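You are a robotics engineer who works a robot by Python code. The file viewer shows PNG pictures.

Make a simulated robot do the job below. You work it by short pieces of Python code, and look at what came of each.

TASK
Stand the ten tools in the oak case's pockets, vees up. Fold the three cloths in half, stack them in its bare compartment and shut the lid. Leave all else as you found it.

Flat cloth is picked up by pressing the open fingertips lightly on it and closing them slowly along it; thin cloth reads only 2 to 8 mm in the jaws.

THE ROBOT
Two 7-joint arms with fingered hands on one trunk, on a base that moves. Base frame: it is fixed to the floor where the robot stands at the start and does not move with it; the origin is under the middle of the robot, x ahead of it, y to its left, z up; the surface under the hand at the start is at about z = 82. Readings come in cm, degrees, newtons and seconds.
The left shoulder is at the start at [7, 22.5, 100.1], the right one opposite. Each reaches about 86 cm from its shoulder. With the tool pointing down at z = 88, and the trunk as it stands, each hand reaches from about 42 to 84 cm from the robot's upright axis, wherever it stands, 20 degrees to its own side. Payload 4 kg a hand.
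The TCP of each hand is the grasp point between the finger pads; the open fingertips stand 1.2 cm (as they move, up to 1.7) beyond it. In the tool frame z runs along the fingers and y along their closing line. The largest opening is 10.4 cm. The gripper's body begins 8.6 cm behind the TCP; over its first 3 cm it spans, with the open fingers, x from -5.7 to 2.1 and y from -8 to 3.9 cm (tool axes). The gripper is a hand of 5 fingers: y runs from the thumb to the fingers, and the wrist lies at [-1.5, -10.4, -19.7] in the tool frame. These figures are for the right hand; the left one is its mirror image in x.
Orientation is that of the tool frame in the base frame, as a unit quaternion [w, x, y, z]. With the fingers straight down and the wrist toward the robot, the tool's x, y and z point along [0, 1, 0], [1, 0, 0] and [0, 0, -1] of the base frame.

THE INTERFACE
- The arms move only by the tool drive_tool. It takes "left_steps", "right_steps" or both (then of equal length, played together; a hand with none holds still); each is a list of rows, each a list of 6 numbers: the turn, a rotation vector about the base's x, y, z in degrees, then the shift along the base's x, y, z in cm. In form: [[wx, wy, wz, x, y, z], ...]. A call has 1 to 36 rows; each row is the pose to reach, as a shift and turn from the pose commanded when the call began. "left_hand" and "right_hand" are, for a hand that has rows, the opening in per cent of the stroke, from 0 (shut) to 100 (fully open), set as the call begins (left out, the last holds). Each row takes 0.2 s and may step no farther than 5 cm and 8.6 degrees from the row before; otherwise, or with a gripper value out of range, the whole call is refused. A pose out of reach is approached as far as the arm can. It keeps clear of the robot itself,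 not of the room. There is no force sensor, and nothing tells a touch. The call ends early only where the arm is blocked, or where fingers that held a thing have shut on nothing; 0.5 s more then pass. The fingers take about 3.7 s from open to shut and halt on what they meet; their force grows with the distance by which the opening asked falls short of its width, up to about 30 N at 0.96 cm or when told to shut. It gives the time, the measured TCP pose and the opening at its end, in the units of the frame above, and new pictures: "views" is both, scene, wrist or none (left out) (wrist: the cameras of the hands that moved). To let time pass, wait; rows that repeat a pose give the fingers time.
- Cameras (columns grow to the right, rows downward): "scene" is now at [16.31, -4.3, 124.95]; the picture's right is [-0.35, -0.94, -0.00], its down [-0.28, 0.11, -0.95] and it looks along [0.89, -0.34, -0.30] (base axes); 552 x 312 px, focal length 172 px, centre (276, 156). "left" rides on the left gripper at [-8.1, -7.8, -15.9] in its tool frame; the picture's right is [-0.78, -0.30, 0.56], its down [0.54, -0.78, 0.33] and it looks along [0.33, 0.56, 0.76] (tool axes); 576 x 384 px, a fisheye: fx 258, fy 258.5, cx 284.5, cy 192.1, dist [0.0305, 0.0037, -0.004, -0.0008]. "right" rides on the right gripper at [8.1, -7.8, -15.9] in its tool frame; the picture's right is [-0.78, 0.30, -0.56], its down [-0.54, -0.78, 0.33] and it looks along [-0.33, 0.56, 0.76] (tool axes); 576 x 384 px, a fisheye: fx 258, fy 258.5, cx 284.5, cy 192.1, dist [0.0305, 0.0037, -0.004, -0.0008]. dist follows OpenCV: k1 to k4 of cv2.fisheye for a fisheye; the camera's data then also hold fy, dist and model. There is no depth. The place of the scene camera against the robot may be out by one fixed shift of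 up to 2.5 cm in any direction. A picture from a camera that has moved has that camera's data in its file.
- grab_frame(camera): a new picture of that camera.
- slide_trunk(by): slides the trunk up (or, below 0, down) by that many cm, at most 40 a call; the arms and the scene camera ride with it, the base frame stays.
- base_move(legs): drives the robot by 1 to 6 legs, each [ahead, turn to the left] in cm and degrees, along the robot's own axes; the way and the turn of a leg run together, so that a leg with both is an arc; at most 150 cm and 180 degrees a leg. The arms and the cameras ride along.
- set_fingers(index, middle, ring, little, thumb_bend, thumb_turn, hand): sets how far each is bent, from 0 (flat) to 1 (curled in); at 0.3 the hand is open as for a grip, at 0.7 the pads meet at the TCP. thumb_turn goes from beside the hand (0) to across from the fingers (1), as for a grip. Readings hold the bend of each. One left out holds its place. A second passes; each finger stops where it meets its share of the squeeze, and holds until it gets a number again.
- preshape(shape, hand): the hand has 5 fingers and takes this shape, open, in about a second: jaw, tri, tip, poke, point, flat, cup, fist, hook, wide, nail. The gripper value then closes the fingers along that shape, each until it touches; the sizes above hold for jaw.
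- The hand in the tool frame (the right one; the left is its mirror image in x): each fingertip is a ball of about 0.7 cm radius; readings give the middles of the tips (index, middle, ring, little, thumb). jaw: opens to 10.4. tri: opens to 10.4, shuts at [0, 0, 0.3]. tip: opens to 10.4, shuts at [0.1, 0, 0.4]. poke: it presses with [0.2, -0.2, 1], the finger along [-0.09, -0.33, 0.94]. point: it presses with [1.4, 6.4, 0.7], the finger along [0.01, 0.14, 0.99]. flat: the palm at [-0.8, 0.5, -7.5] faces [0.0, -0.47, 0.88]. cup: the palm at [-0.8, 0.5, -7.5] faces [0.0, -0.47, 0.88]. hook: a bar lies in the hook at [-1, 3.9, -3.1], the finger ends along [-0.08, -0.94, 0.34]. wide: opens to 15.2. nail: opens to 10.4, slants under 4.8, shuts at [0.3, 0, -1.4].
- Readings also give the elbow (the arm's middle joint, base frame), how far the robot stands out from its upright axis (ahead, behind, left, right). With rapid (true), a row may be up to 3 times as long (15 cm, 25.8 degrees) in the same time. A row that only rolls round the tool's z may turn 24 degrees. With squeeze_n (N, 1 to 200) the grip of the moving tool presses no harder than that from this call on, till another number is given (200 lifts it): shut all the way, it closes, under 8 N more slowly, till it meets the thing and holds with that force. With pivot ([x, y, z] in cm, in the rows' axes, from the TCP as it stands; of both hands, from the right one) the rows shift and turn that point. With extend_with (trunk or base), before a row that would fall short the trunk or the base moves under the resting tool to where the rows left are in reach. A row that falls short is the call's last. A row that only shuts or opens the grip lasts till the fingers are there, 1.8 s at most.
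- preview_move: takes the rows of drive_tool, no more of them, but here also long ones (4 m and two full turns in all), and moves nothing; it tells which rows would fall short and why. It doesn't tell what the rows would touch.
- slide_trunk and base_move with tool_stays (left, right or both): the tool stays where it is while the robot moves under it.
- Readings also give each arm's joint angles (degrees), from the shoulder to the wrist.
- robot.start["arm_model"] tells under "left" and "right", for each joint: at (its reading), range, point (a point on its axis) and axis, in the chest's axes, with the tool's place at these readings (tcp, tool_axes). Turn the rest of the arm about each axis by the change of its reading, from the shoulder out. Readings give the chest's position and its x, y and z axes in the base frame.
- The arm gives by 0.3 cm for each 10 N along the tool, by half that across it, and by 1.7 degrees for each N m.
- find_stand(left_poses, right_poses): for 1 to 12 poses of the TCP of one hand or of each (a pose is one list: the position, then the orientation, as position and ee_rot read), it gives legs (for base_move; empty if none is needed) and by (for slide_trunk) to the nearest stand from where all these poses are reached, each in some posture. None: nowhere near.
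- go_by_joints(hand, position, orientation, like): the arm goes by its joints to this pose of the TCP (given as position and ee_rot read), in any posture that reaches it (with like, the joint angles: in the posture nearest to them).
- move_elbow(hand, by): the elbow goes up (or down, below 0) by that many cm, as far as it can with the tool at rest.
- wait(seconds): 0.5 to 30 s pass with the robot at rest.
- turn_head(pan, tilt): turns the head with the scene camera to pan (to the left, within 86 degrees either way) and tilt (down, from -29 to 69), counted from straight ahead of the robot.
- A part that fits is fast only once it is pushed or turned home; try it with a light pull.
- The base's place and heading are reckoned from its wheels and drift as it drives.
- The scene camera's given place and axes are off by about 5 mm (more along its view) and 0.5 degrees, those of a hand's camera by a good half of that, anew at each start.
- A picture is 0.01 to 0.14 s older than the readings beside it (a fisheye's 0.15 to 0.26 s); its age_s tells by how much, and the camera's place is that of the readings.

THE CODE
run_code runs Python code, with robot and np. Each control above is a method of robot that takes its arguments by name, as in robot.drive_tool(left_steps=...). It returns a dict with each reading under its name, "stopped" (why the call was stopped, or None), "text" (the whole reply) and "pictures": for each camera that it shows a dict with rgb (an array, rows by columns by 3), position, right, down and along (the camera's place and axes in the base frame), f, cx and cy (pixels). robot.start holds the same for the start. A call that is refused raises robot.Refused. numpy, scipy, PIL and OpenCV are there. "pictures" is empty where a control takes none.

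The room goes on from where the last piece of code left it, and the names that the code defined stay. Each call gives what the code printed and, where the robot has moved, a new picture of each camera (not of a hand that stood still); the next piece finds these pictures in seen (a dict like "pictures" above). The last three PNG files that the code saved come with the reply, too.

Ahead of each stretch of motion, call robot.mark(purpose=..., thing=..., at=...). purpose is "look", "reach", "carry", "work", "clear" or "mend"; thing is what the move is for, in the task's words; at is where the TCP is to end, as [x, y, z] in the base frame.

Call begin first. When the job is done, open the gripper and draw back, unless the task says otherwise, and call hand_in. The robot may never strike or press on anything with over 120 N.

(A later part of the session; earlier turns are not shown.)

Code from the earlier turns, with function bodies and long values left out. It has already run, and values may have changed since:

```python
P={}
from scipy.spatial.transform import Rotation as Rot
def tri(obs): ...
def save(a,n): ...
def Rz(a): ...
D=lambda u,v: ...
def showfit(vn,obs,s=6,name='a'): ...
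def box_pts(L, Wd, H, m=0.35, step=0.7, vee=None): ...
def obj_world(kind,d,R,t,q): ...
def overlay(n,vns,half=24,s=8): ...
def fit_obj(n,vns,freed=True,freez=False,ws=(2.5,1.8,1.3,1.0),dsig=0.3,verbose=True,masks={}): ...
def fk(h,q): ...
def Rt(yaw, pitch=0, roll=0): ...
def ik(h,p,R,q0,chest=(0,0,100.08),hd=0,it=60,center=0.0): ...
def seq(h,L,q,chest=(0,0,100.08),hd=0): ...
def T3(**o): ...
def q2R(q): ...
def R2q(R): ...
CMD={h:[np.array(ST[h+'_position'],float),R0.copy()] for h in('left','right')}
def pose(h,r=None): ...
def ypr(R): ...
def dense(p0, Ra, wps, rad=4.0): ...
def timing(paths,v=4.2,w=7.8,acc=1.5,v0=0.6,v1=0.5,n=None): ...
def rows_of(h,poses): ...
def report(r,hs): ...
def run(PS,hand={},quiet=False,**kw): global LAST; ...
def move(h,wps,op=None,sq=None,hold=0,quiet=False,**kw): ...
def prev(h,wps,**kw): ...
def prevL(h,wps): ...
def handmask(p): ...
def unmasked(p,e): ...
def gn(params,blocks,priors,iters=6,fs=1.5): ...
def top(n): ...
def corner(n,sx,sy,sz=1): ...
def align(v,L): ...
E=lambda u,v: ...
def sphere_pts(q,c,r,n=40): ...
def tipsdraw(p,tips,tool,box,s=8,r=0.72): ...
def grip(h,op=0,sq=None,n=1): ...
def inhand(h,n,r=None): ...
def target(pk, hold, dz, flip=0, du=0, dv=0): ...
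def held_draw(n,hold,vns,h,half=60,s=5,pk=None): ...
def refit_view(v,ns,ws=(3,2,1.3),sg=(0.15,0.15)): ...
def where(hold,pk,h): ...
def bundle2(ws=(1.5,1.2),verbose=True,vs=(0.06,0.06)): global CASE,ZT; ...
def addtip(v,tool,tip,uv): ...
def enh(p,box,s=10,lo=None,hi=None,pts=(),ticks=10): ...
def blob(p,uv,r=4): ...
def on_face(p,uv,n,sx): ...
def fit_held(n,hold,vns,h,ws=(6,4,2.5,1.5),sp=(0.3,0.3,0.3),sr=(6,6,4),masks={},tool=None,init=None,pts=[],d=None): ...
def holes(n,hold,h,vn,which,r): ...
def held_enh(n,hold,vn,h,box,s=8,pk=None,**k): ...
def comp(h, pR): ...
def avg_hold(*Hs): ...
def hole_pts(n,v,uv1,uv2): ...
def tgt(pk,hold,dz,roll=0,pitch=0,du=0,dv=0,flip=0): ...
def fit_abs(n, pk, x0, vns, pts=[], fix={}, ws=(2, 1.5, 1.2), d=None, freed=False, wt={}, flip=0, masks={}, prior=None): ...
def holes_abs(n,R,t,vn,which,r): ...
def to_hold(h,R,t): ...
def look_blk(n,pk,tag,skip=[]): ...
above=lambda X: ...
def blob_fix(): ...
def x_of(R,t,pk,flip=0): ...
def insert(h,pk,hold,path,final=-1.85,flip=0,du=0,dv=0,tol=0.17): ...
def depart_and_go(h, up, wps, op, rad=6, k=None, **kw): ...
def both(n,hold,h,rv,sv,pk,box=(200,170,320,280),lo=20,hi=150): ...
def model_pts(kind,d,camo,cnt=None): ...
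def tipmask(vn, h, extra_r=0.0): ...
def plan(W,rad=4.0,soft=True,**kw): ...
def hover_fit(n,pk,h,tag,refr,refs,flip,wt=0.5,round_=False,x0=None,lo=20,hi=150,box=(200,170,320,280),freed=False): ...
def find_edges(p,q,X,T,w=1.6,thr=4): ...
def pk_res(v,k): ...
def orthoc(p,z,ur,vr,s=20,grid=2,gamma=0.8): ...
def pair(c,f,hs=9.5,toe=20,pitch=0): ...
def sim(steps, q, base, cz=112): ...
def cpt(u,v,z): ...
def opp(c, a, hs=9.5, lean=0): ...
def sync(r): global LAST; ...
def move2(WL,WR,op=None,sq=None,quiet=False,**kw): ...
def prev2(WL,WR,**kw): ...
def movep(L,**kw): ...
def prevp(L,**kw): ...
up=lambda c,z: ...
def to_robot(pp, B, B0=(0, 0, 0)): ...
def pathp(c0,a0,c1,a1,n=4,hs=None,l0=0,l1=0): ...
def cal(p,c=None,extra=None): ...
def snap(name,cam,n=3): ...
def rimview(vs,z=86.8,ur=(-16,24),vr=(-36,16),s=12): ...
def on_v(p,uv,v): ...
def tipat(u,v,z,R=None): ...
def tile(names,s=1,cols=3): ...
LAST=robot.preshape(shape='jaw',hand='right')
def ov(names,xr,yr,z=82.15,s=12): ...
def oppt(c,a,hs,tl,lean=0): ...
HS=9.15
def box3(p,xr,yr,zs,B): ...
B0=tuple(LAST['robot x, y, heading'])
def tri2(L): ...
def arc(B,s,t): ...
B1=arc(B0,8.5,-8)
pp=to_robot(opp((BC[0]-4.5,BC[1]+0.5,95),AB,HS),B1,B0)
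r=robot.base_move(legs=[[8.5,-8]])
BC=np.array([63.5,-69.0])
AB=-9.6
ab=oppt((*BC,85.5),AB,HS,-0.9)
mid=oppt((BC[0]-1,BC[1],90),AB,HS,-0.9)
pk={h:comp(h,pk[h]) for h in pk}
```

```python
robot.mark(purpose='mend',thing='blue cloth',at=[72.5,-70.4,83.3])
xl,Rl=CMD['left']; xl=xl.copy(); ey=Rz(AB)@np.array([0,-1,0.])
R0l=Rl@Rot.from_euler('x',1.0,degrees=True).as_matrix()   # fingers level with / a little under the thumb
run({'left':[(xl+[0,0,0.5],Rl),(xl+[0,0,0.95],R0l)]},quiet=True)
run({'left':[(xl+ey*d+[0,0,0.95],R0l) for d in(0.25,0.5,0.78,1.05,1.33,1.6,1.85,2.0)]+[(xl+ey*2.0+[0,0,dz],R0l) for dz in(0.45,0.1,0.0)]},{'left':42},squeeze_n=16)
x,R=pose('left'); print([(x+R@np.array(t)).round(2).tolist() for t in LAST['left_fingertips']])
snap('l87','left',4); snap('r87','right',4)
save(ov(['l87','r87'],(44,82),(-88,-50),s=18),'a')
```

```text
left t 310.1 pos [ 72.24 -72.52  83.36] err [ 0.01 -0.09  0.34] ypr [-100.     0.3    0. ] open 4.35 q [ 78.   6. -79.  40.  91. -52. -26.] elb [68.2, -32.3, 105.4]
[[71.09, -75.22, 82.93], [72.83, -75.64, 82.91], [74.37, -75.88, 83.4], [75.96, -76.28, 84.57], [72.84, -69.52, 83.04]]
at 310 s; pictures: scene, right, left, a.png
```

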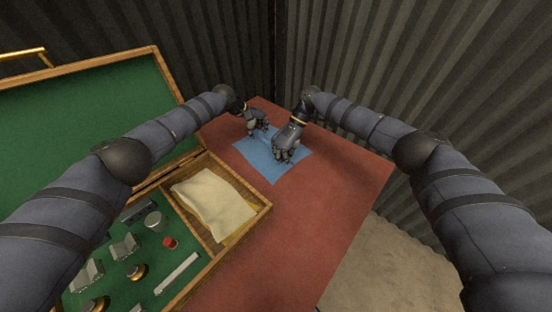

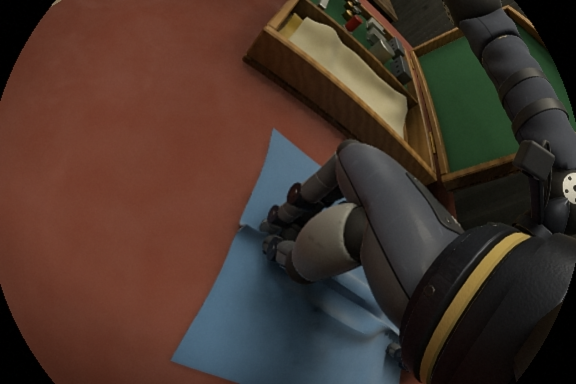

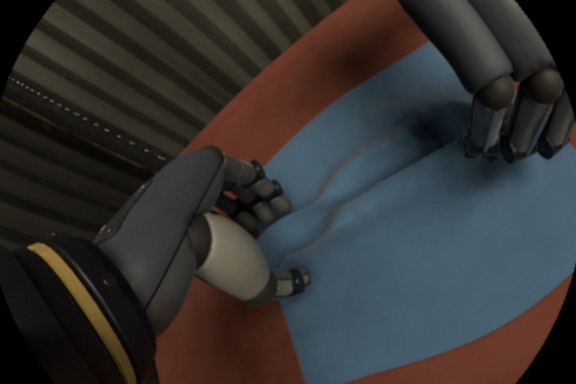

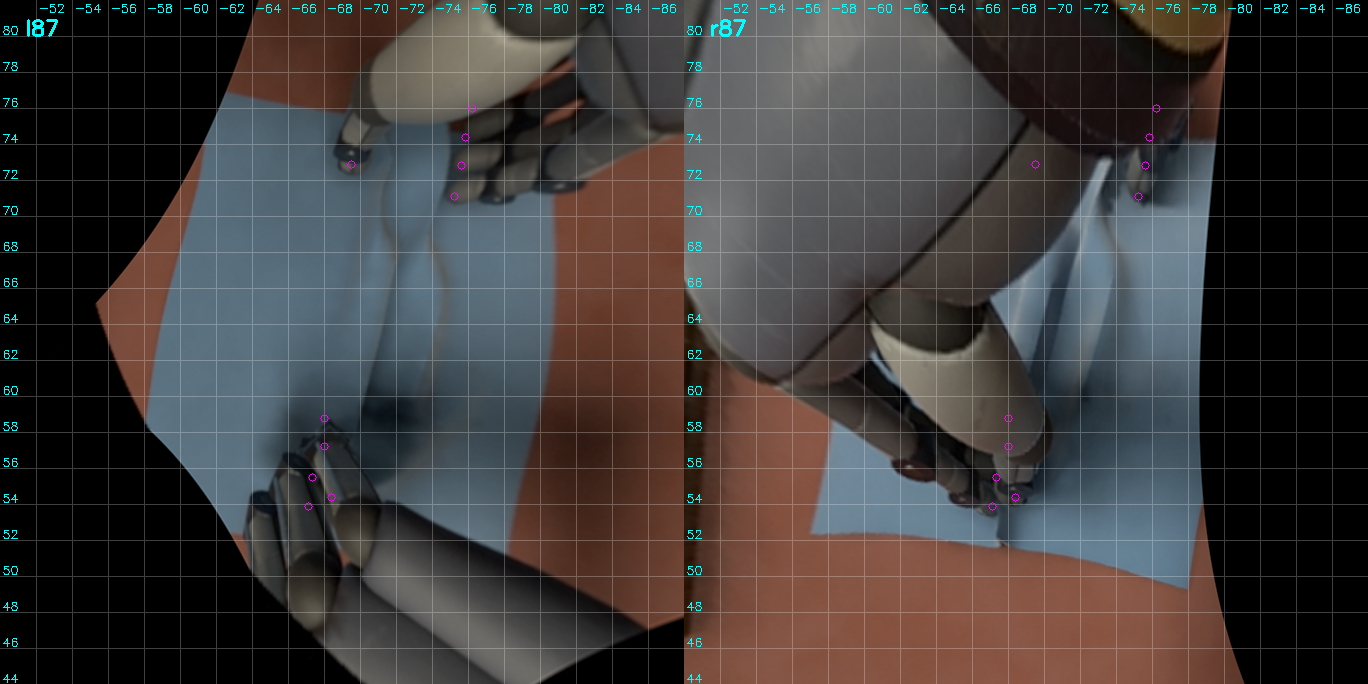

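```python
xl,Rl=CMD['left']; xl=xl.copy()
run({'left':[(xl+[0,0,0.55],Rl)]},quiet=True)
run({'left':[(xl-ey*d+[0,0,0.55],Rl) for d in(0.3,0.6,0.9,1.15,1.3)]+[(xl-ey*1.3+[0,0,dz],Rl) for dz in(0.25,0.0)]},{'left':19},squeeze_n=16)
x,R=pose('left'); print([(x+R@np.array(t)).round(2).tolist() for t in LAST['left_fingertips']])
snap('l88','left',4); snap('r88','right',4); snap('s88','scene'); P['s88']['extra']=P['s46']['extra']
save(ov(['l88','r88'],(44,82),(-88,-50),s=18),'a')
save(np.hstack([enh(P['l88'],(230,110,520,320),3),enh(P['r88'],(220,174,430,384),3)]),'b')
```

```text
left t 312.8 pos [ 72.46 -71.28  83.35] err [ 0.01 -0.13  0.33] ypr [-100.     0.3    0. ] open 2.01 q [ 77.  10. -80.  45.  90. -52. -23.] elb [69.5, -30.8, 105.1]
[[71.59, -72.8, 82.94], [73.24, -73.03, 82.97], [74.86, -73.54, 83.4], [76.3, -73.88, 84.6], [72.78, -69.65, 83.03]]
at 313 s; pictures: scene, left, a.png, b.png
```

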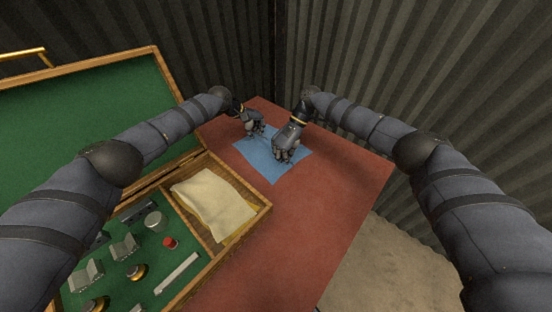

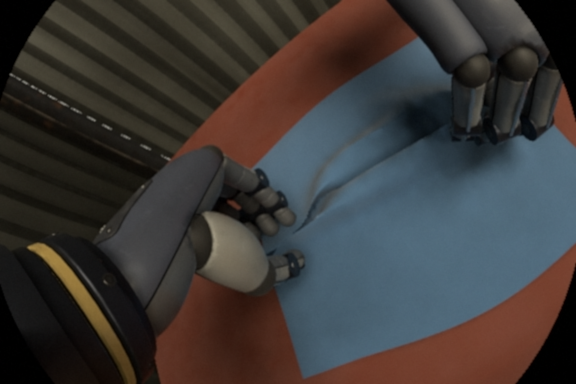

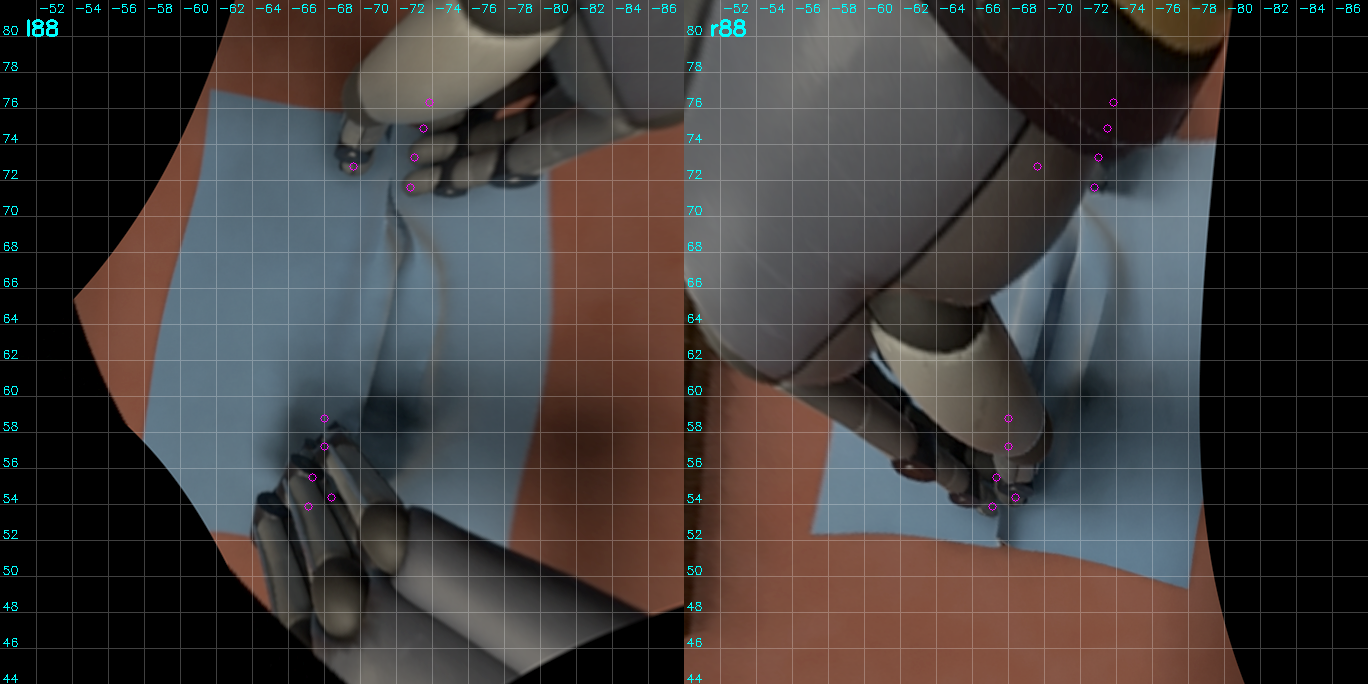

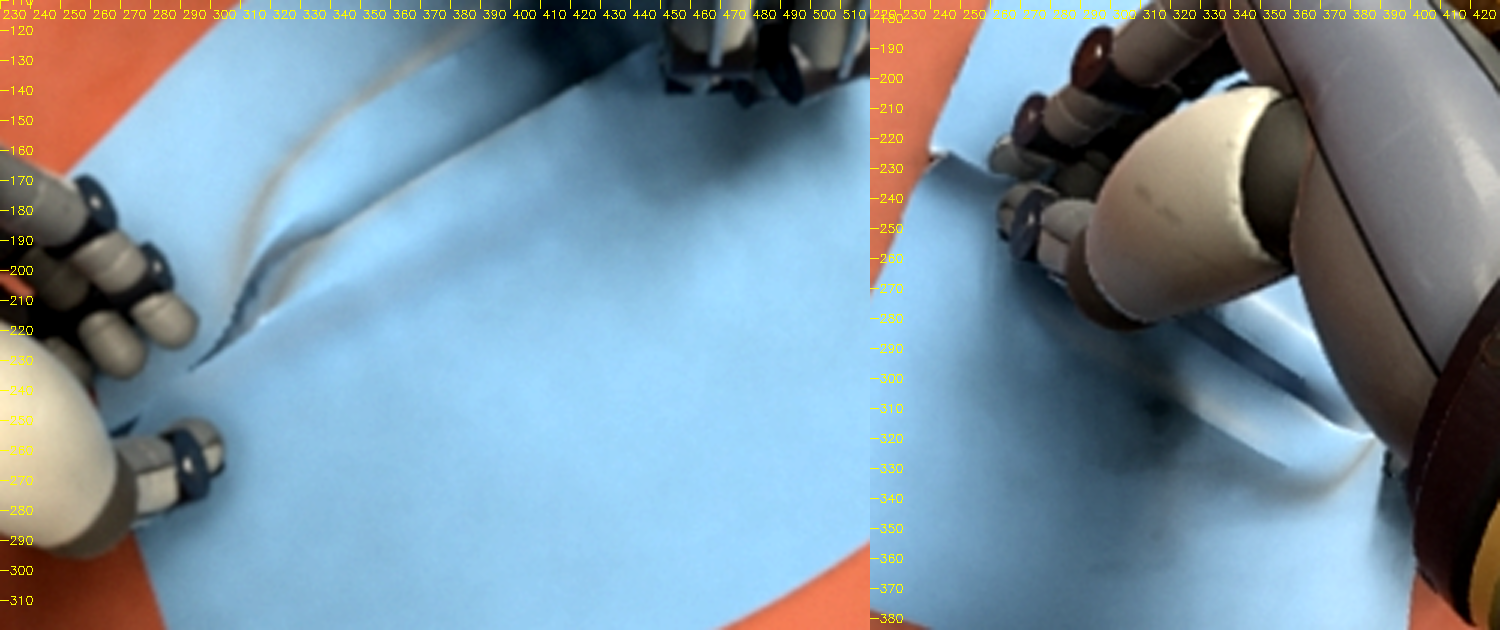

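```python
snap('l88','left',8); snap('r88','right',8); snap('s88','scene',8); P['s88']['extra']=P['s46']['extra']
print(tri([(cal(P['r88']),(387,320)),(cal(P['l88']),(295,229))]))
save(np.hstack([enh(P['l88'],(245,175,345,275),8,lo=40,hi=140),enh(P['r88'],(320,270,420,370),8,lo=20,hi=140)]),'a')
save(enh(P['s88'],(225,110,320,190),12),'b')
```

```text
(array([ 71.88282391, -72.15487986,  81.33053367]), [array([1.4, 1.4]), array([2.7, 1. ])])
at 313 s; pictures: a.png, b.png
```

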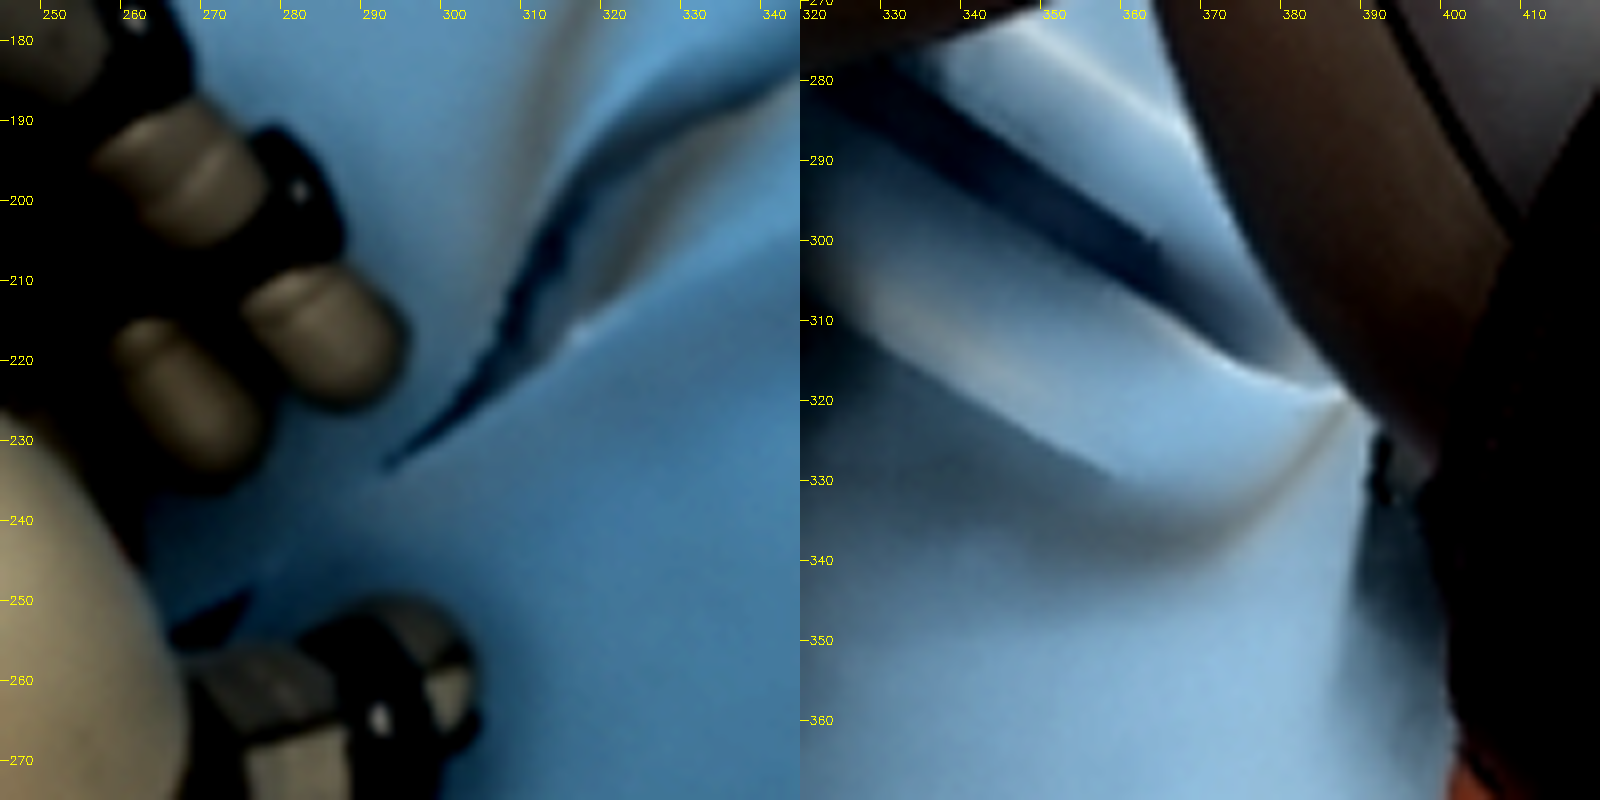

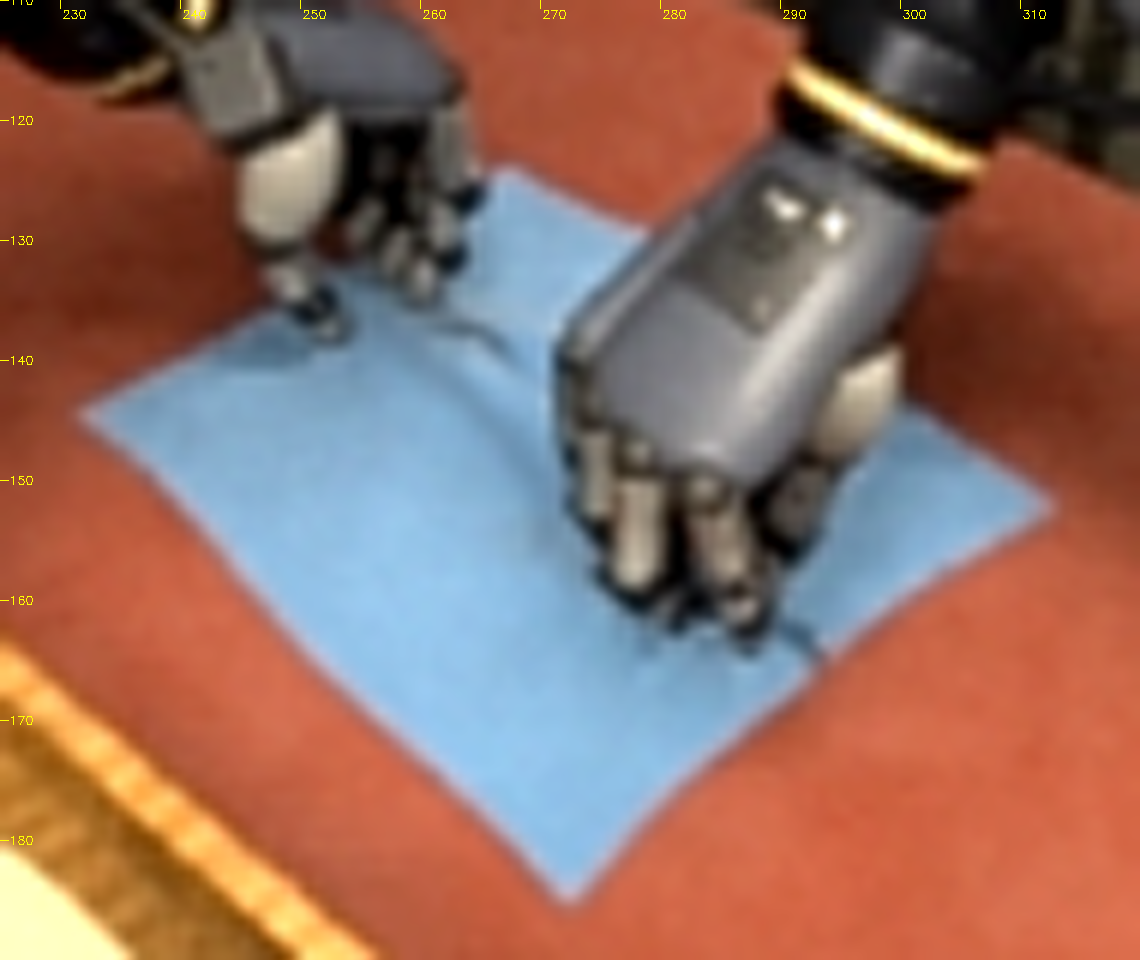

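```python
xl,Rl=CMD['left']; xl=xl.copy()
run({'left':[(xl,Rl)]*10},{'left':68},squeeze_n=20)
x,R=pose('left'); print([(x+R@np.array(t)).round(2).tolist() for t in LAST['left_fingertips']])
snap('l89','left',4); snap('r89','right',4)
save(ov(['l89','r89'],(44,82),(-88,-50),s=18),'a')
save(np.hstack([enh(P['l89'],(230,110,520,320),3),enh(P['r89'],(220,174,430,384),3)]),'b')
```

```text
left t 315.7 pos [ 72.36 -71.42  83.34] err [-0.09 -0.27  0.32] ypr [-1.001e+02  6.000e-01  1.000e-01] open 3.45 q [ 77.  10. -80.  45.  89. -52. -23.] elb [69.5, -30.8, 105.1]
[[71.37, -73.52, 82.91], [73.02, -74.34, 82.94], [74.69, -73.74, 83.21], [76.22, -74.22, 84.58], [72.79, -69.23, 82.98]]
at 316 s; pictures: scene, left, a.png, b.png
```

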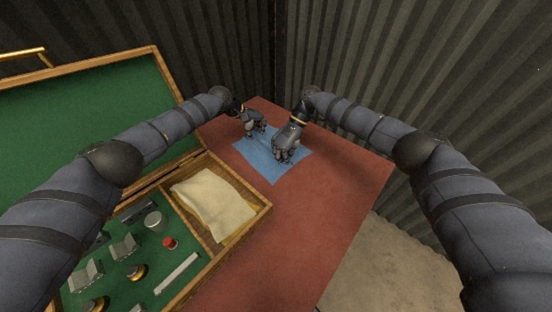

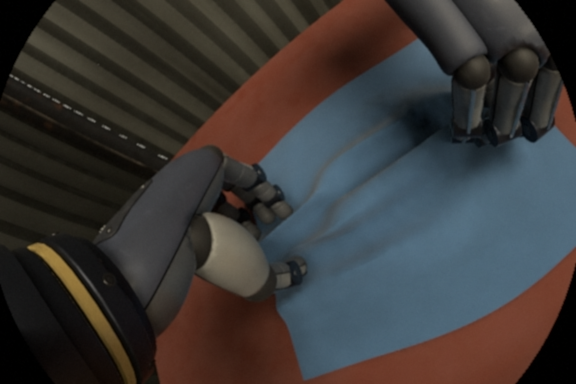

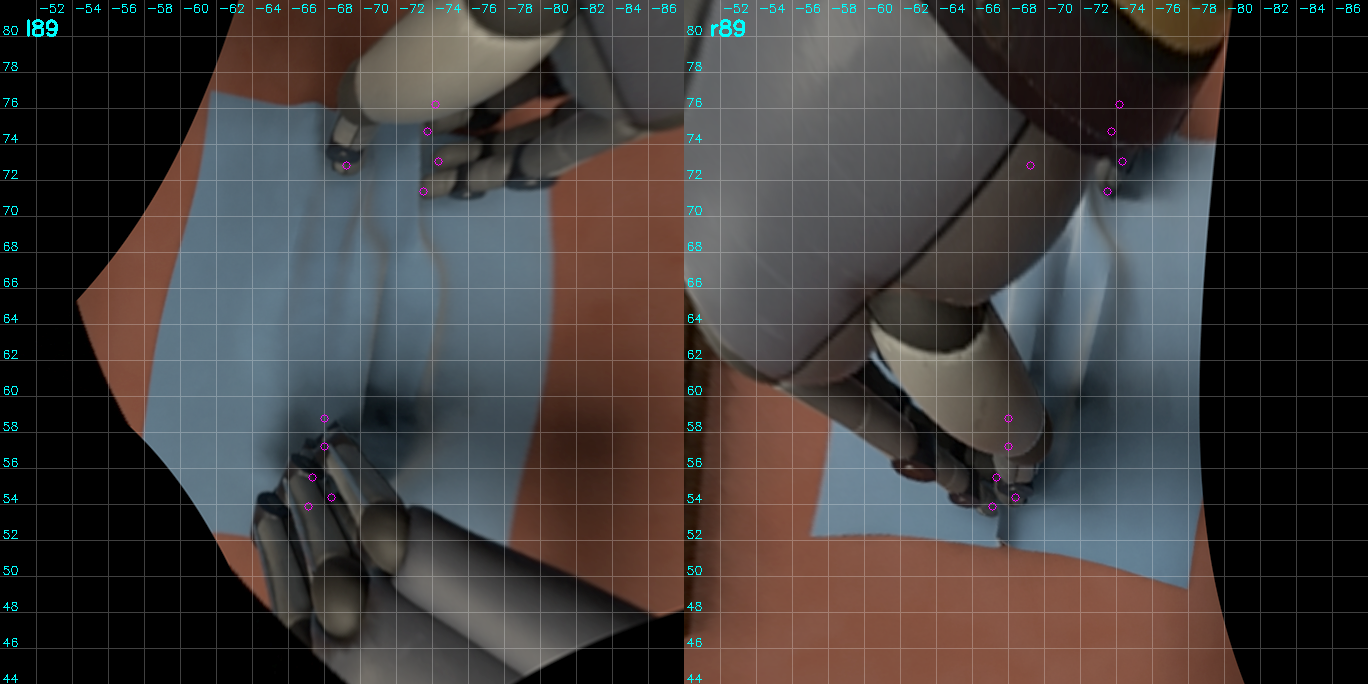

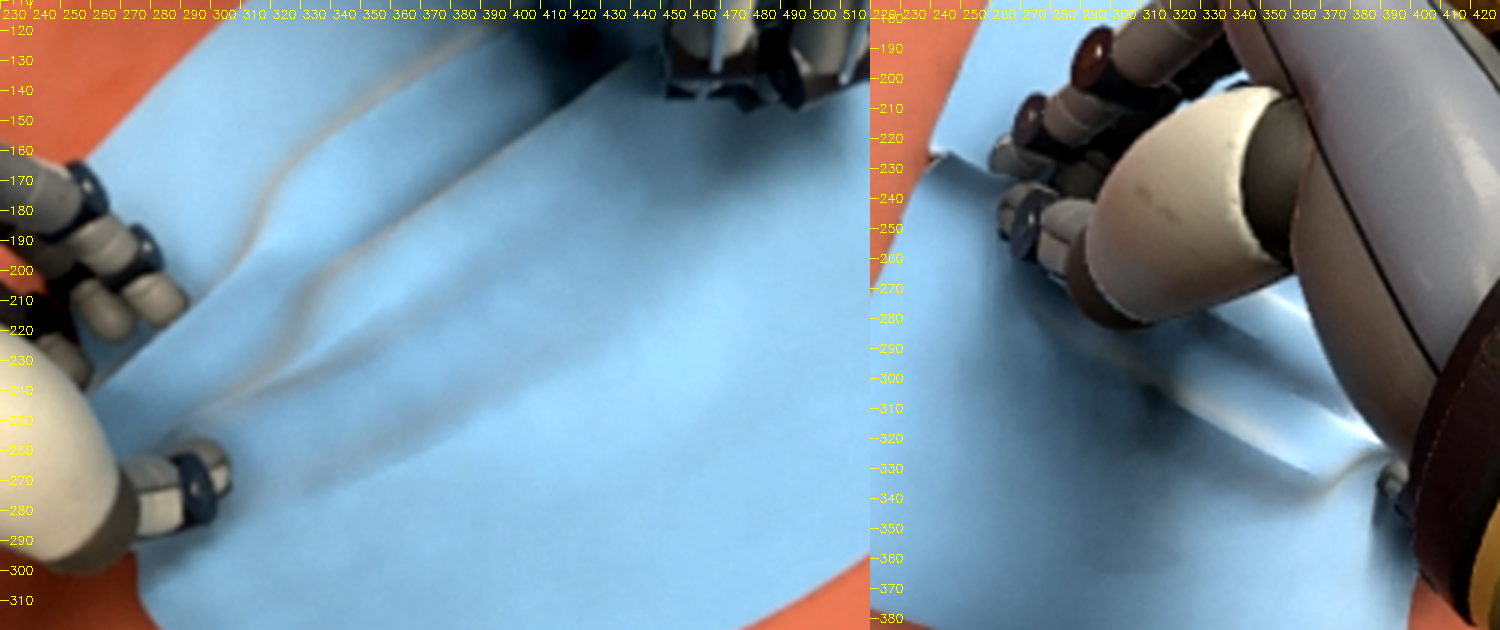

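```python
Rl=Rt(AB-90)
run({'left':[(xl+[0,0,dz],Rl) for dz in(0.6,1.8,3.2)]},{'left':33},quiet=True)
e=CMD['left'][0]-pose('left')[0]; print(e)
pts=[(72.9,-69,86.4),(73.1,-66.5,86),(73.3,-64.8,85.2),(73.3,-64.3,84.4),(73.3,-64.2,83.8),(73.3,-64.2,83.5),(73.3,-64.2,83.2),(73.3,-64.2,83.08)]
run({'left':[(np.array(p)+e,Rl) for p in pts]},{'left':0},squeeze_n=20)
pts=[(73.15,-63.5,83.08),(72.95,-62.5,83.08),(72.7,-61.5,83.08),(72.4,-60.5,83.08),(72.1,-59.7,83.08),(72.0,-59.4,83.1),(72.0,-59.4,83.6),(72.1,-59.7,85)]
run({'left':[(np.array(p)+e,Rl) for p in pts]})
snap('l90','left',4); snap('r90','right',4); snap('s90','scene',6); P['s90']['extra']=P['s46']['extra']
save(ov(['s90','l90','r90'],(44,82),(-88,-50),s=16),'a')
```

```text
[-3.30106443e-02 -2.06529085e-03  1.42108547e-14]
left t 318.7 pos [ 73.26 -64.21  83.48] err [-0.01 -0.01  0.4 ] ypr [-99.5  -0.1   0.1] open 0.0 q [ 77.  25. -84.  68.  87. -50. -13.] elb [74.4, -23.4, 105.4]
left t 320.8 pos [ 72.13 -59.72  84.99] err [ 0.06 -0.02 -0.01] ypr [-99.6  -0.    0.1] open 0.0 q [ 77.  34. -83.  83.  83. -51.  -6.] elb [76.2, -18.7, 106.0]
at 322 s; pictures: scene, left, a.png
```

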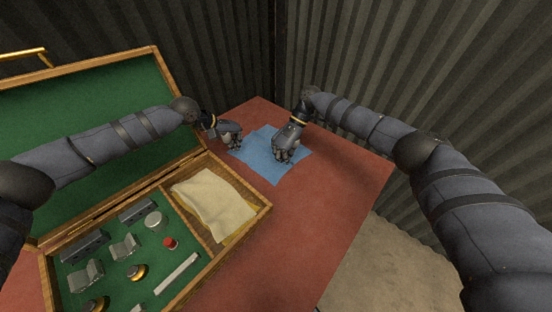

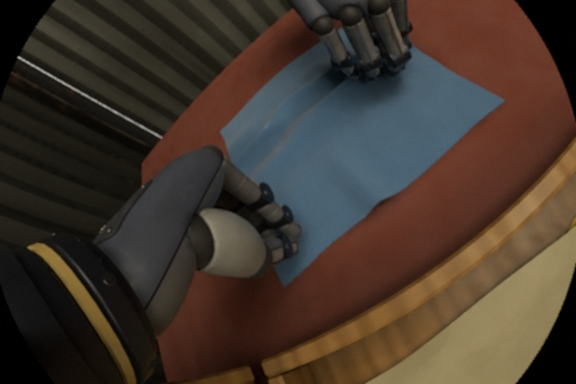

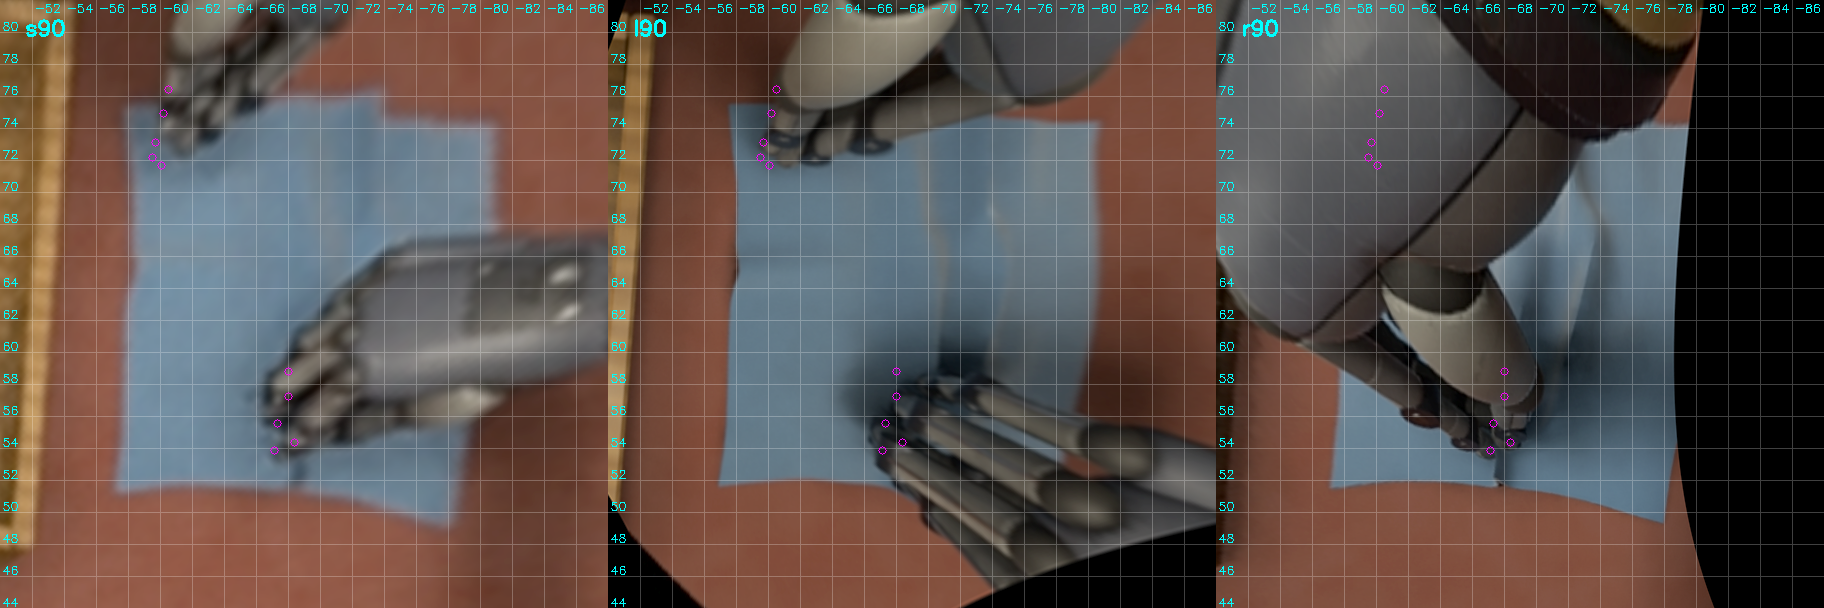

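```python
Rl=Rt(-97)@Rot.from_euler('x',-0.6,degrees=True).as_matrix()
pts=[(72.15,-61,85.8),(72.2,-63,86.2),(72.25,-65.2,86.2),(72.3,-67.3,86),(72.3,-68.9,85.5),(72.3,-69.6,84.9),(72.3,-69.7,84.3)]
run({'left':[(np.array(p)+e,Rl) for p in pts]},{'left':39},squeeze_n=16)
snap('l91','left',6); snap('r91','right',4); snap('s91','scene',6); P['s91']['extra']=P['s46']['extra']
x,R=pose('left'); print([(x+R@np.array(t)).round(2).tolist() for t in LAST['left_fingertips']])
save(ov(['s91','l91','r91'],(44,82),(-88,-50),s=16),'a')
save(np.hstack([enh(P['l91'],(230,110,520,380),3)]),'b')
```

```text
left t 326.0 pos [ 72.29 -69.71  84.35] err [ 0.02 -0.01  0.05] ypr [-97.1   0.7   0. ] open 4.07 q [ 78.  15. -82.  55.  86. -50. -13.] elb [71.5, -28.5, 105.7]
[[71.36, -72.31, 83.96], [73.04, -72.45, 83.95], [74.62, -72.85, 84.36], [76.2, -73.2, 85.59], [72.57, -66.78, 84.03]]
at 326 s; pictures: scene, left, a.png, b.png
```

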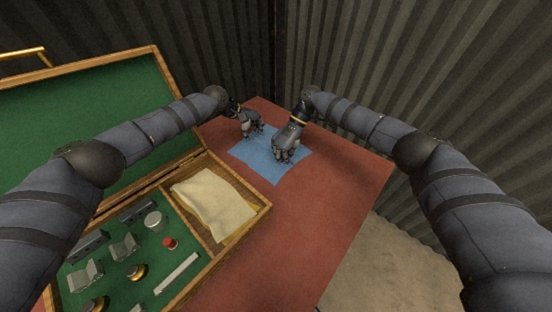

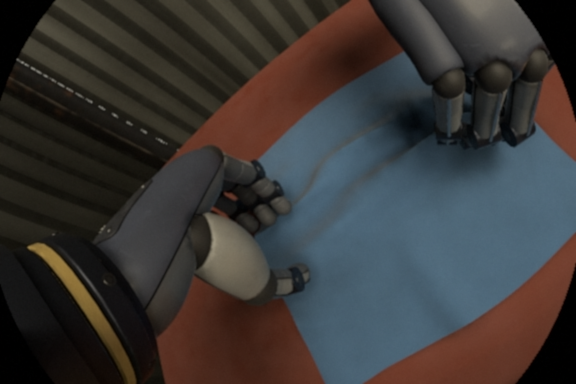

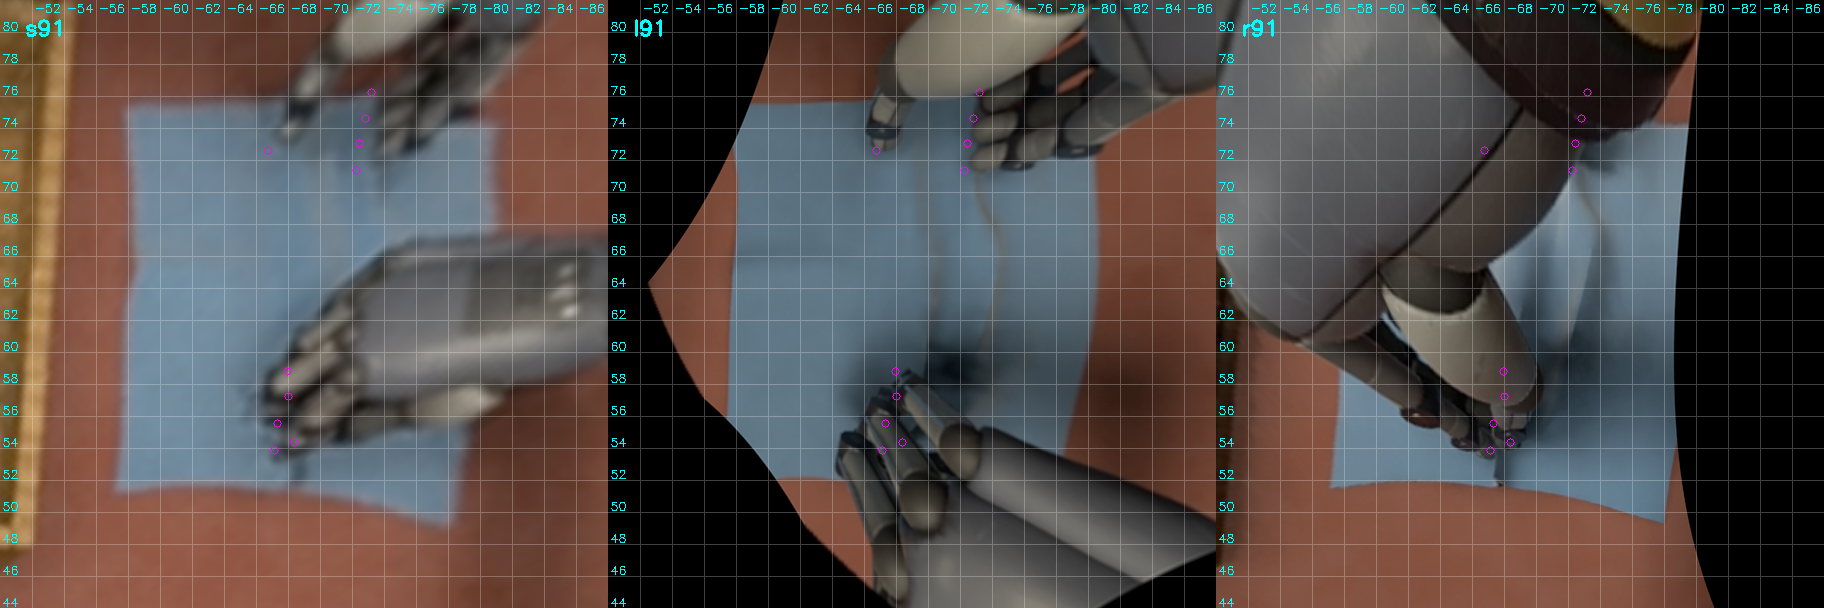

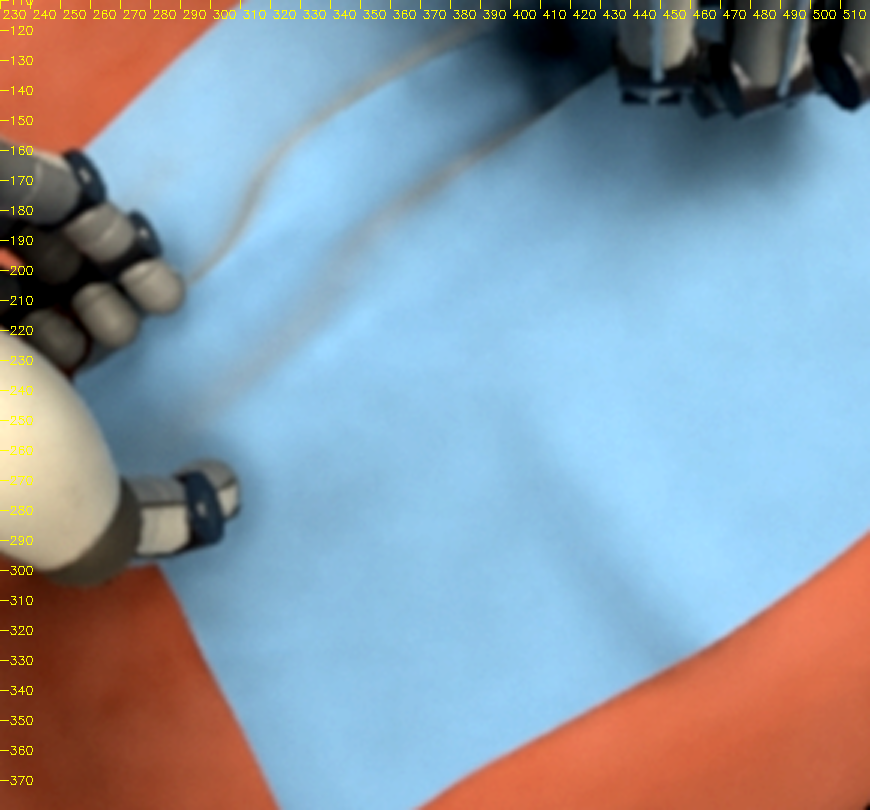

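```python
pts=[(72.35,-68.9,84.3),(72.4,-68.3,83.9),(72.4,-68.3,83.58),(72.35,-69.0,83.55),(72.3,-69.6,83.55),(72.3,-69.85,83.5),(72.3,-69.85,83.2),(72.3,-69.85,83.03)]
run({'left':[(np.array(p)+e,Rl) for p in pts]})
snap('l92','left',6); snap('r92','right',4)
x,R=pose('left'); print([(x+R@np.array(t)).round(2).tolist() for t in LAST['left_fingertips']])
save(ov(['l92','r92'],(44,82),(-88,-50),s=18),'a')
save(np.hstack([enh(P['l92'],(230,130,400,310),4),enh(P['r92'],(300,250,420,370),6)]),'b')
```

```text
left t 328.1 pos [ 72.28 -69.94  83.35] err [ 0.01 -0.09  0.32] ypr [-97.1   0.7   0. ] open 4.22 q [ 77.  14. -82.  54.  86. -50. -14.] elb [71.1, -28.9, 105.1]
[[71.35, -72.54, 82.96], [73.04, -72.72, 83.01], [74.61, -73.08, 83.36], [76.19, -73.43, 84.59], [72.56, -67.01, 83.03]]
at 328 s; pictures: scene, left, a.png, b.png
```

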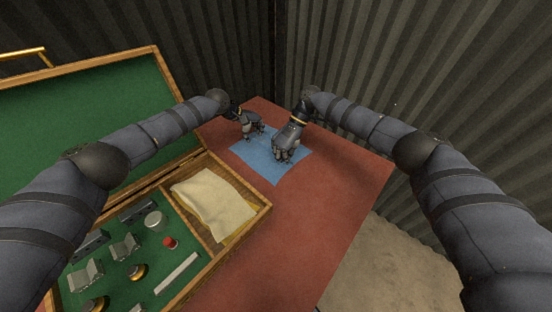

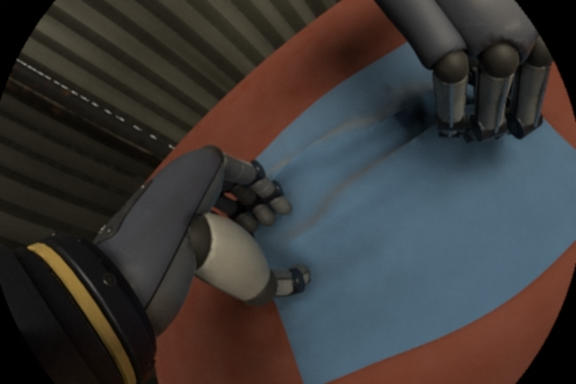

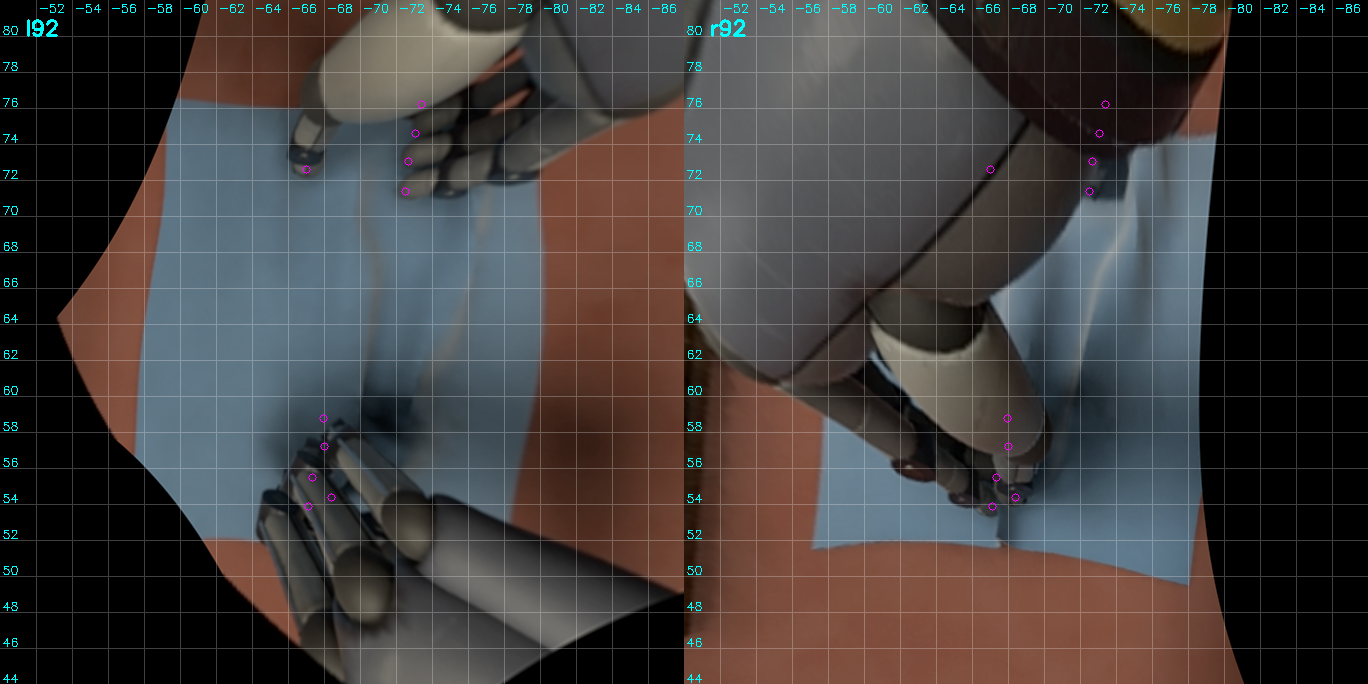

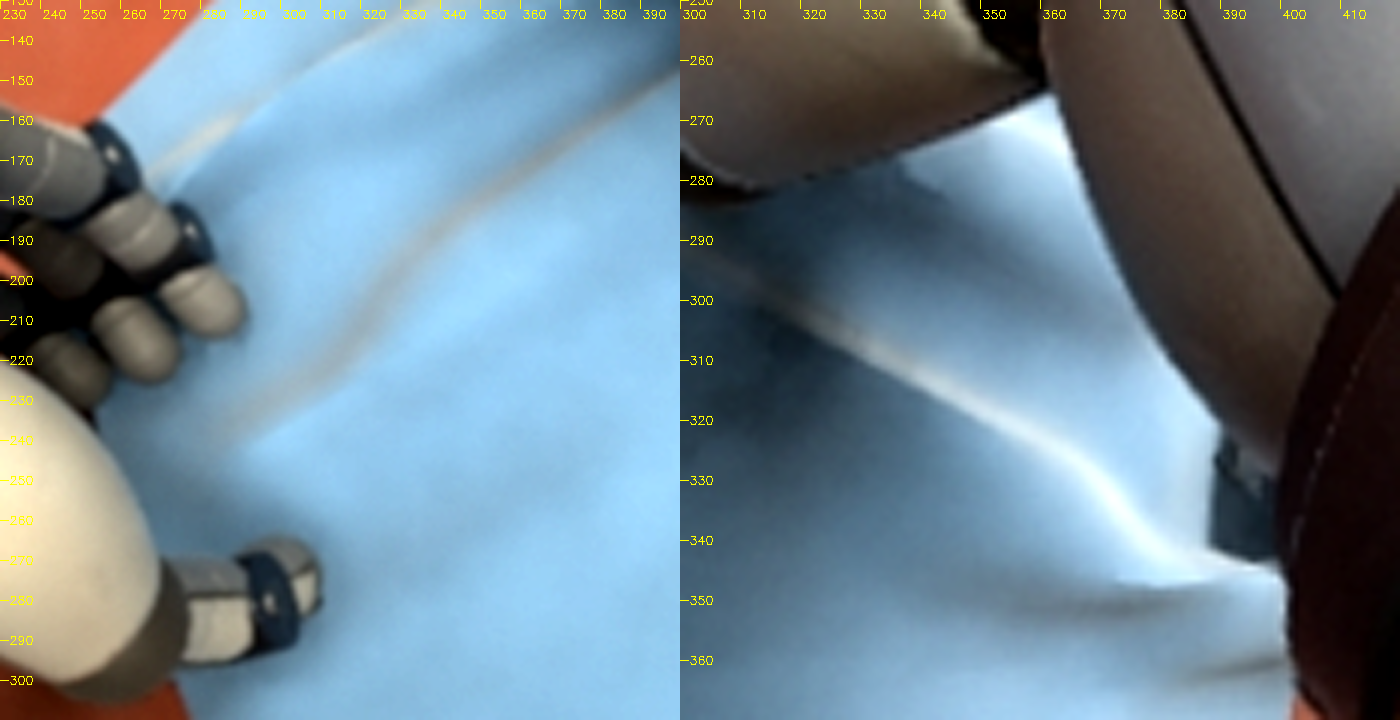

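```python
pts=[(72.3,-69.85,83.6),(72.3,-69.9,84.15),(72.25,-70.6,84.2),(72.2,-71.2,84.15),(72.2,-71.25,83.6),(72.2,-71.25,83.2),(72.2,-71.25,83.03)]
run({'left':[(np.array(p)+e,Rl) for p in pts]})
snap('l93','left',4)
x,R=pose('left'); print([(x+R@np.array(t)).round(2).tolist() for t in LAST['left_fingertips']])
save(ov(['l93'],(54,82),(-88,-52),s=24),'a')
```

```text
left t 329.8 pos [ 72.2  -71.31  83.34] err [ 0.03 -0.06  0.31] ypr [-97.1   0.7   0. ] open 4.16 q [ 77.  11. -81.  48.  86. -50. -17.] elb [69.9, -30.4, 105.1]
[[71.27, -73.91, 82.95], [72.96, -74.09, 83.0], [74.53, -74.45, 83.35], [76.11, -74.8, 84.58], [72.54, -68.48, 83.0]]
at 330 s; pictures: scene, left, a.png
```

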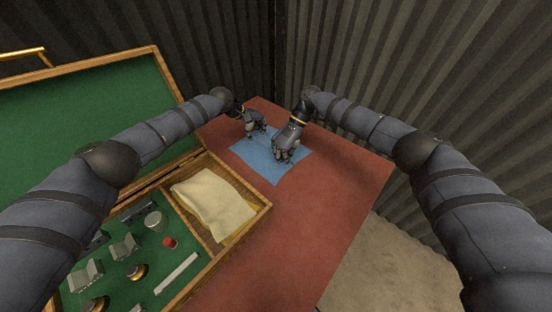

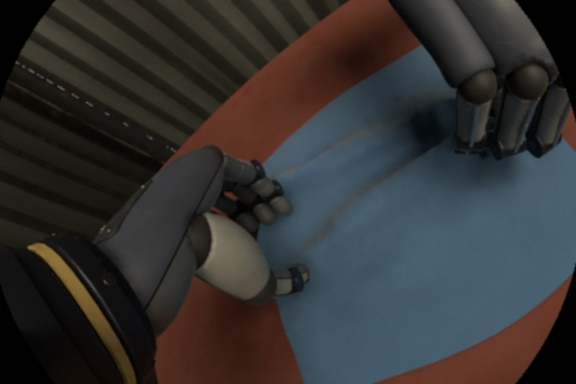

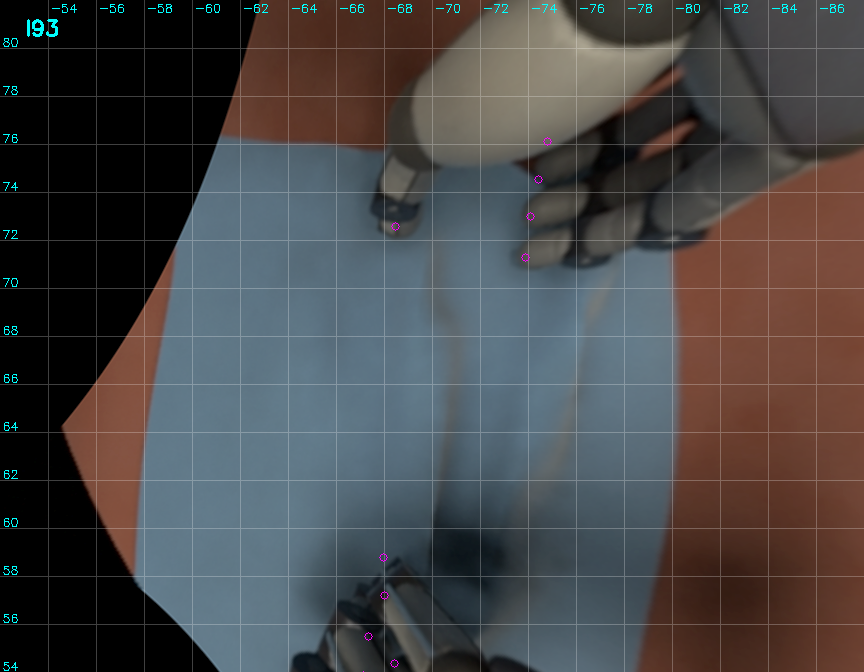

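```python
robot.mark(purpose='work',thing='blue cloth',at=[72.2,-71.3,83.3])
try:
    run({'left':[tuple(CMD['left'])]},{'left':0},squeeze_n=18)
except RuntimeError as e: print(e)
snap('l94','left',6); snap('r94','right',4)
x,R=pose('left'); print([(x+R@np.array(t)).round(2).tolist() for t in LAST['left_fingertips']], LAST['right_opening'])
save(ov(['l94','r94'],(44,82),(-88,-50),s=18),'a')
save(np.hstack([enh(P['l94'],(230,130,400,310),4),enh(P['r94'],(300,250,420,370),6)]),'b')
```

```text
left t 332.3 pos [ 72.11 -71.3   83.23] err [-0.06 -0.05  0.2 ] ypr [-97.1   0.7   0. ] open 0.59 q [ 77.  11. -81.  48.  86. -50. -17.] elb [69.9, -30.4, 105.0]
[[71.81, -71.25, 82.84], [73.09, -72.11, 82.99], [74.81, -71.86, 83.25], [76.39, -72.2, 84.46], [72.46, -70.04, 83.13]] 0.0
at 333 s; pictures: scene, left, a.png, b.png
```

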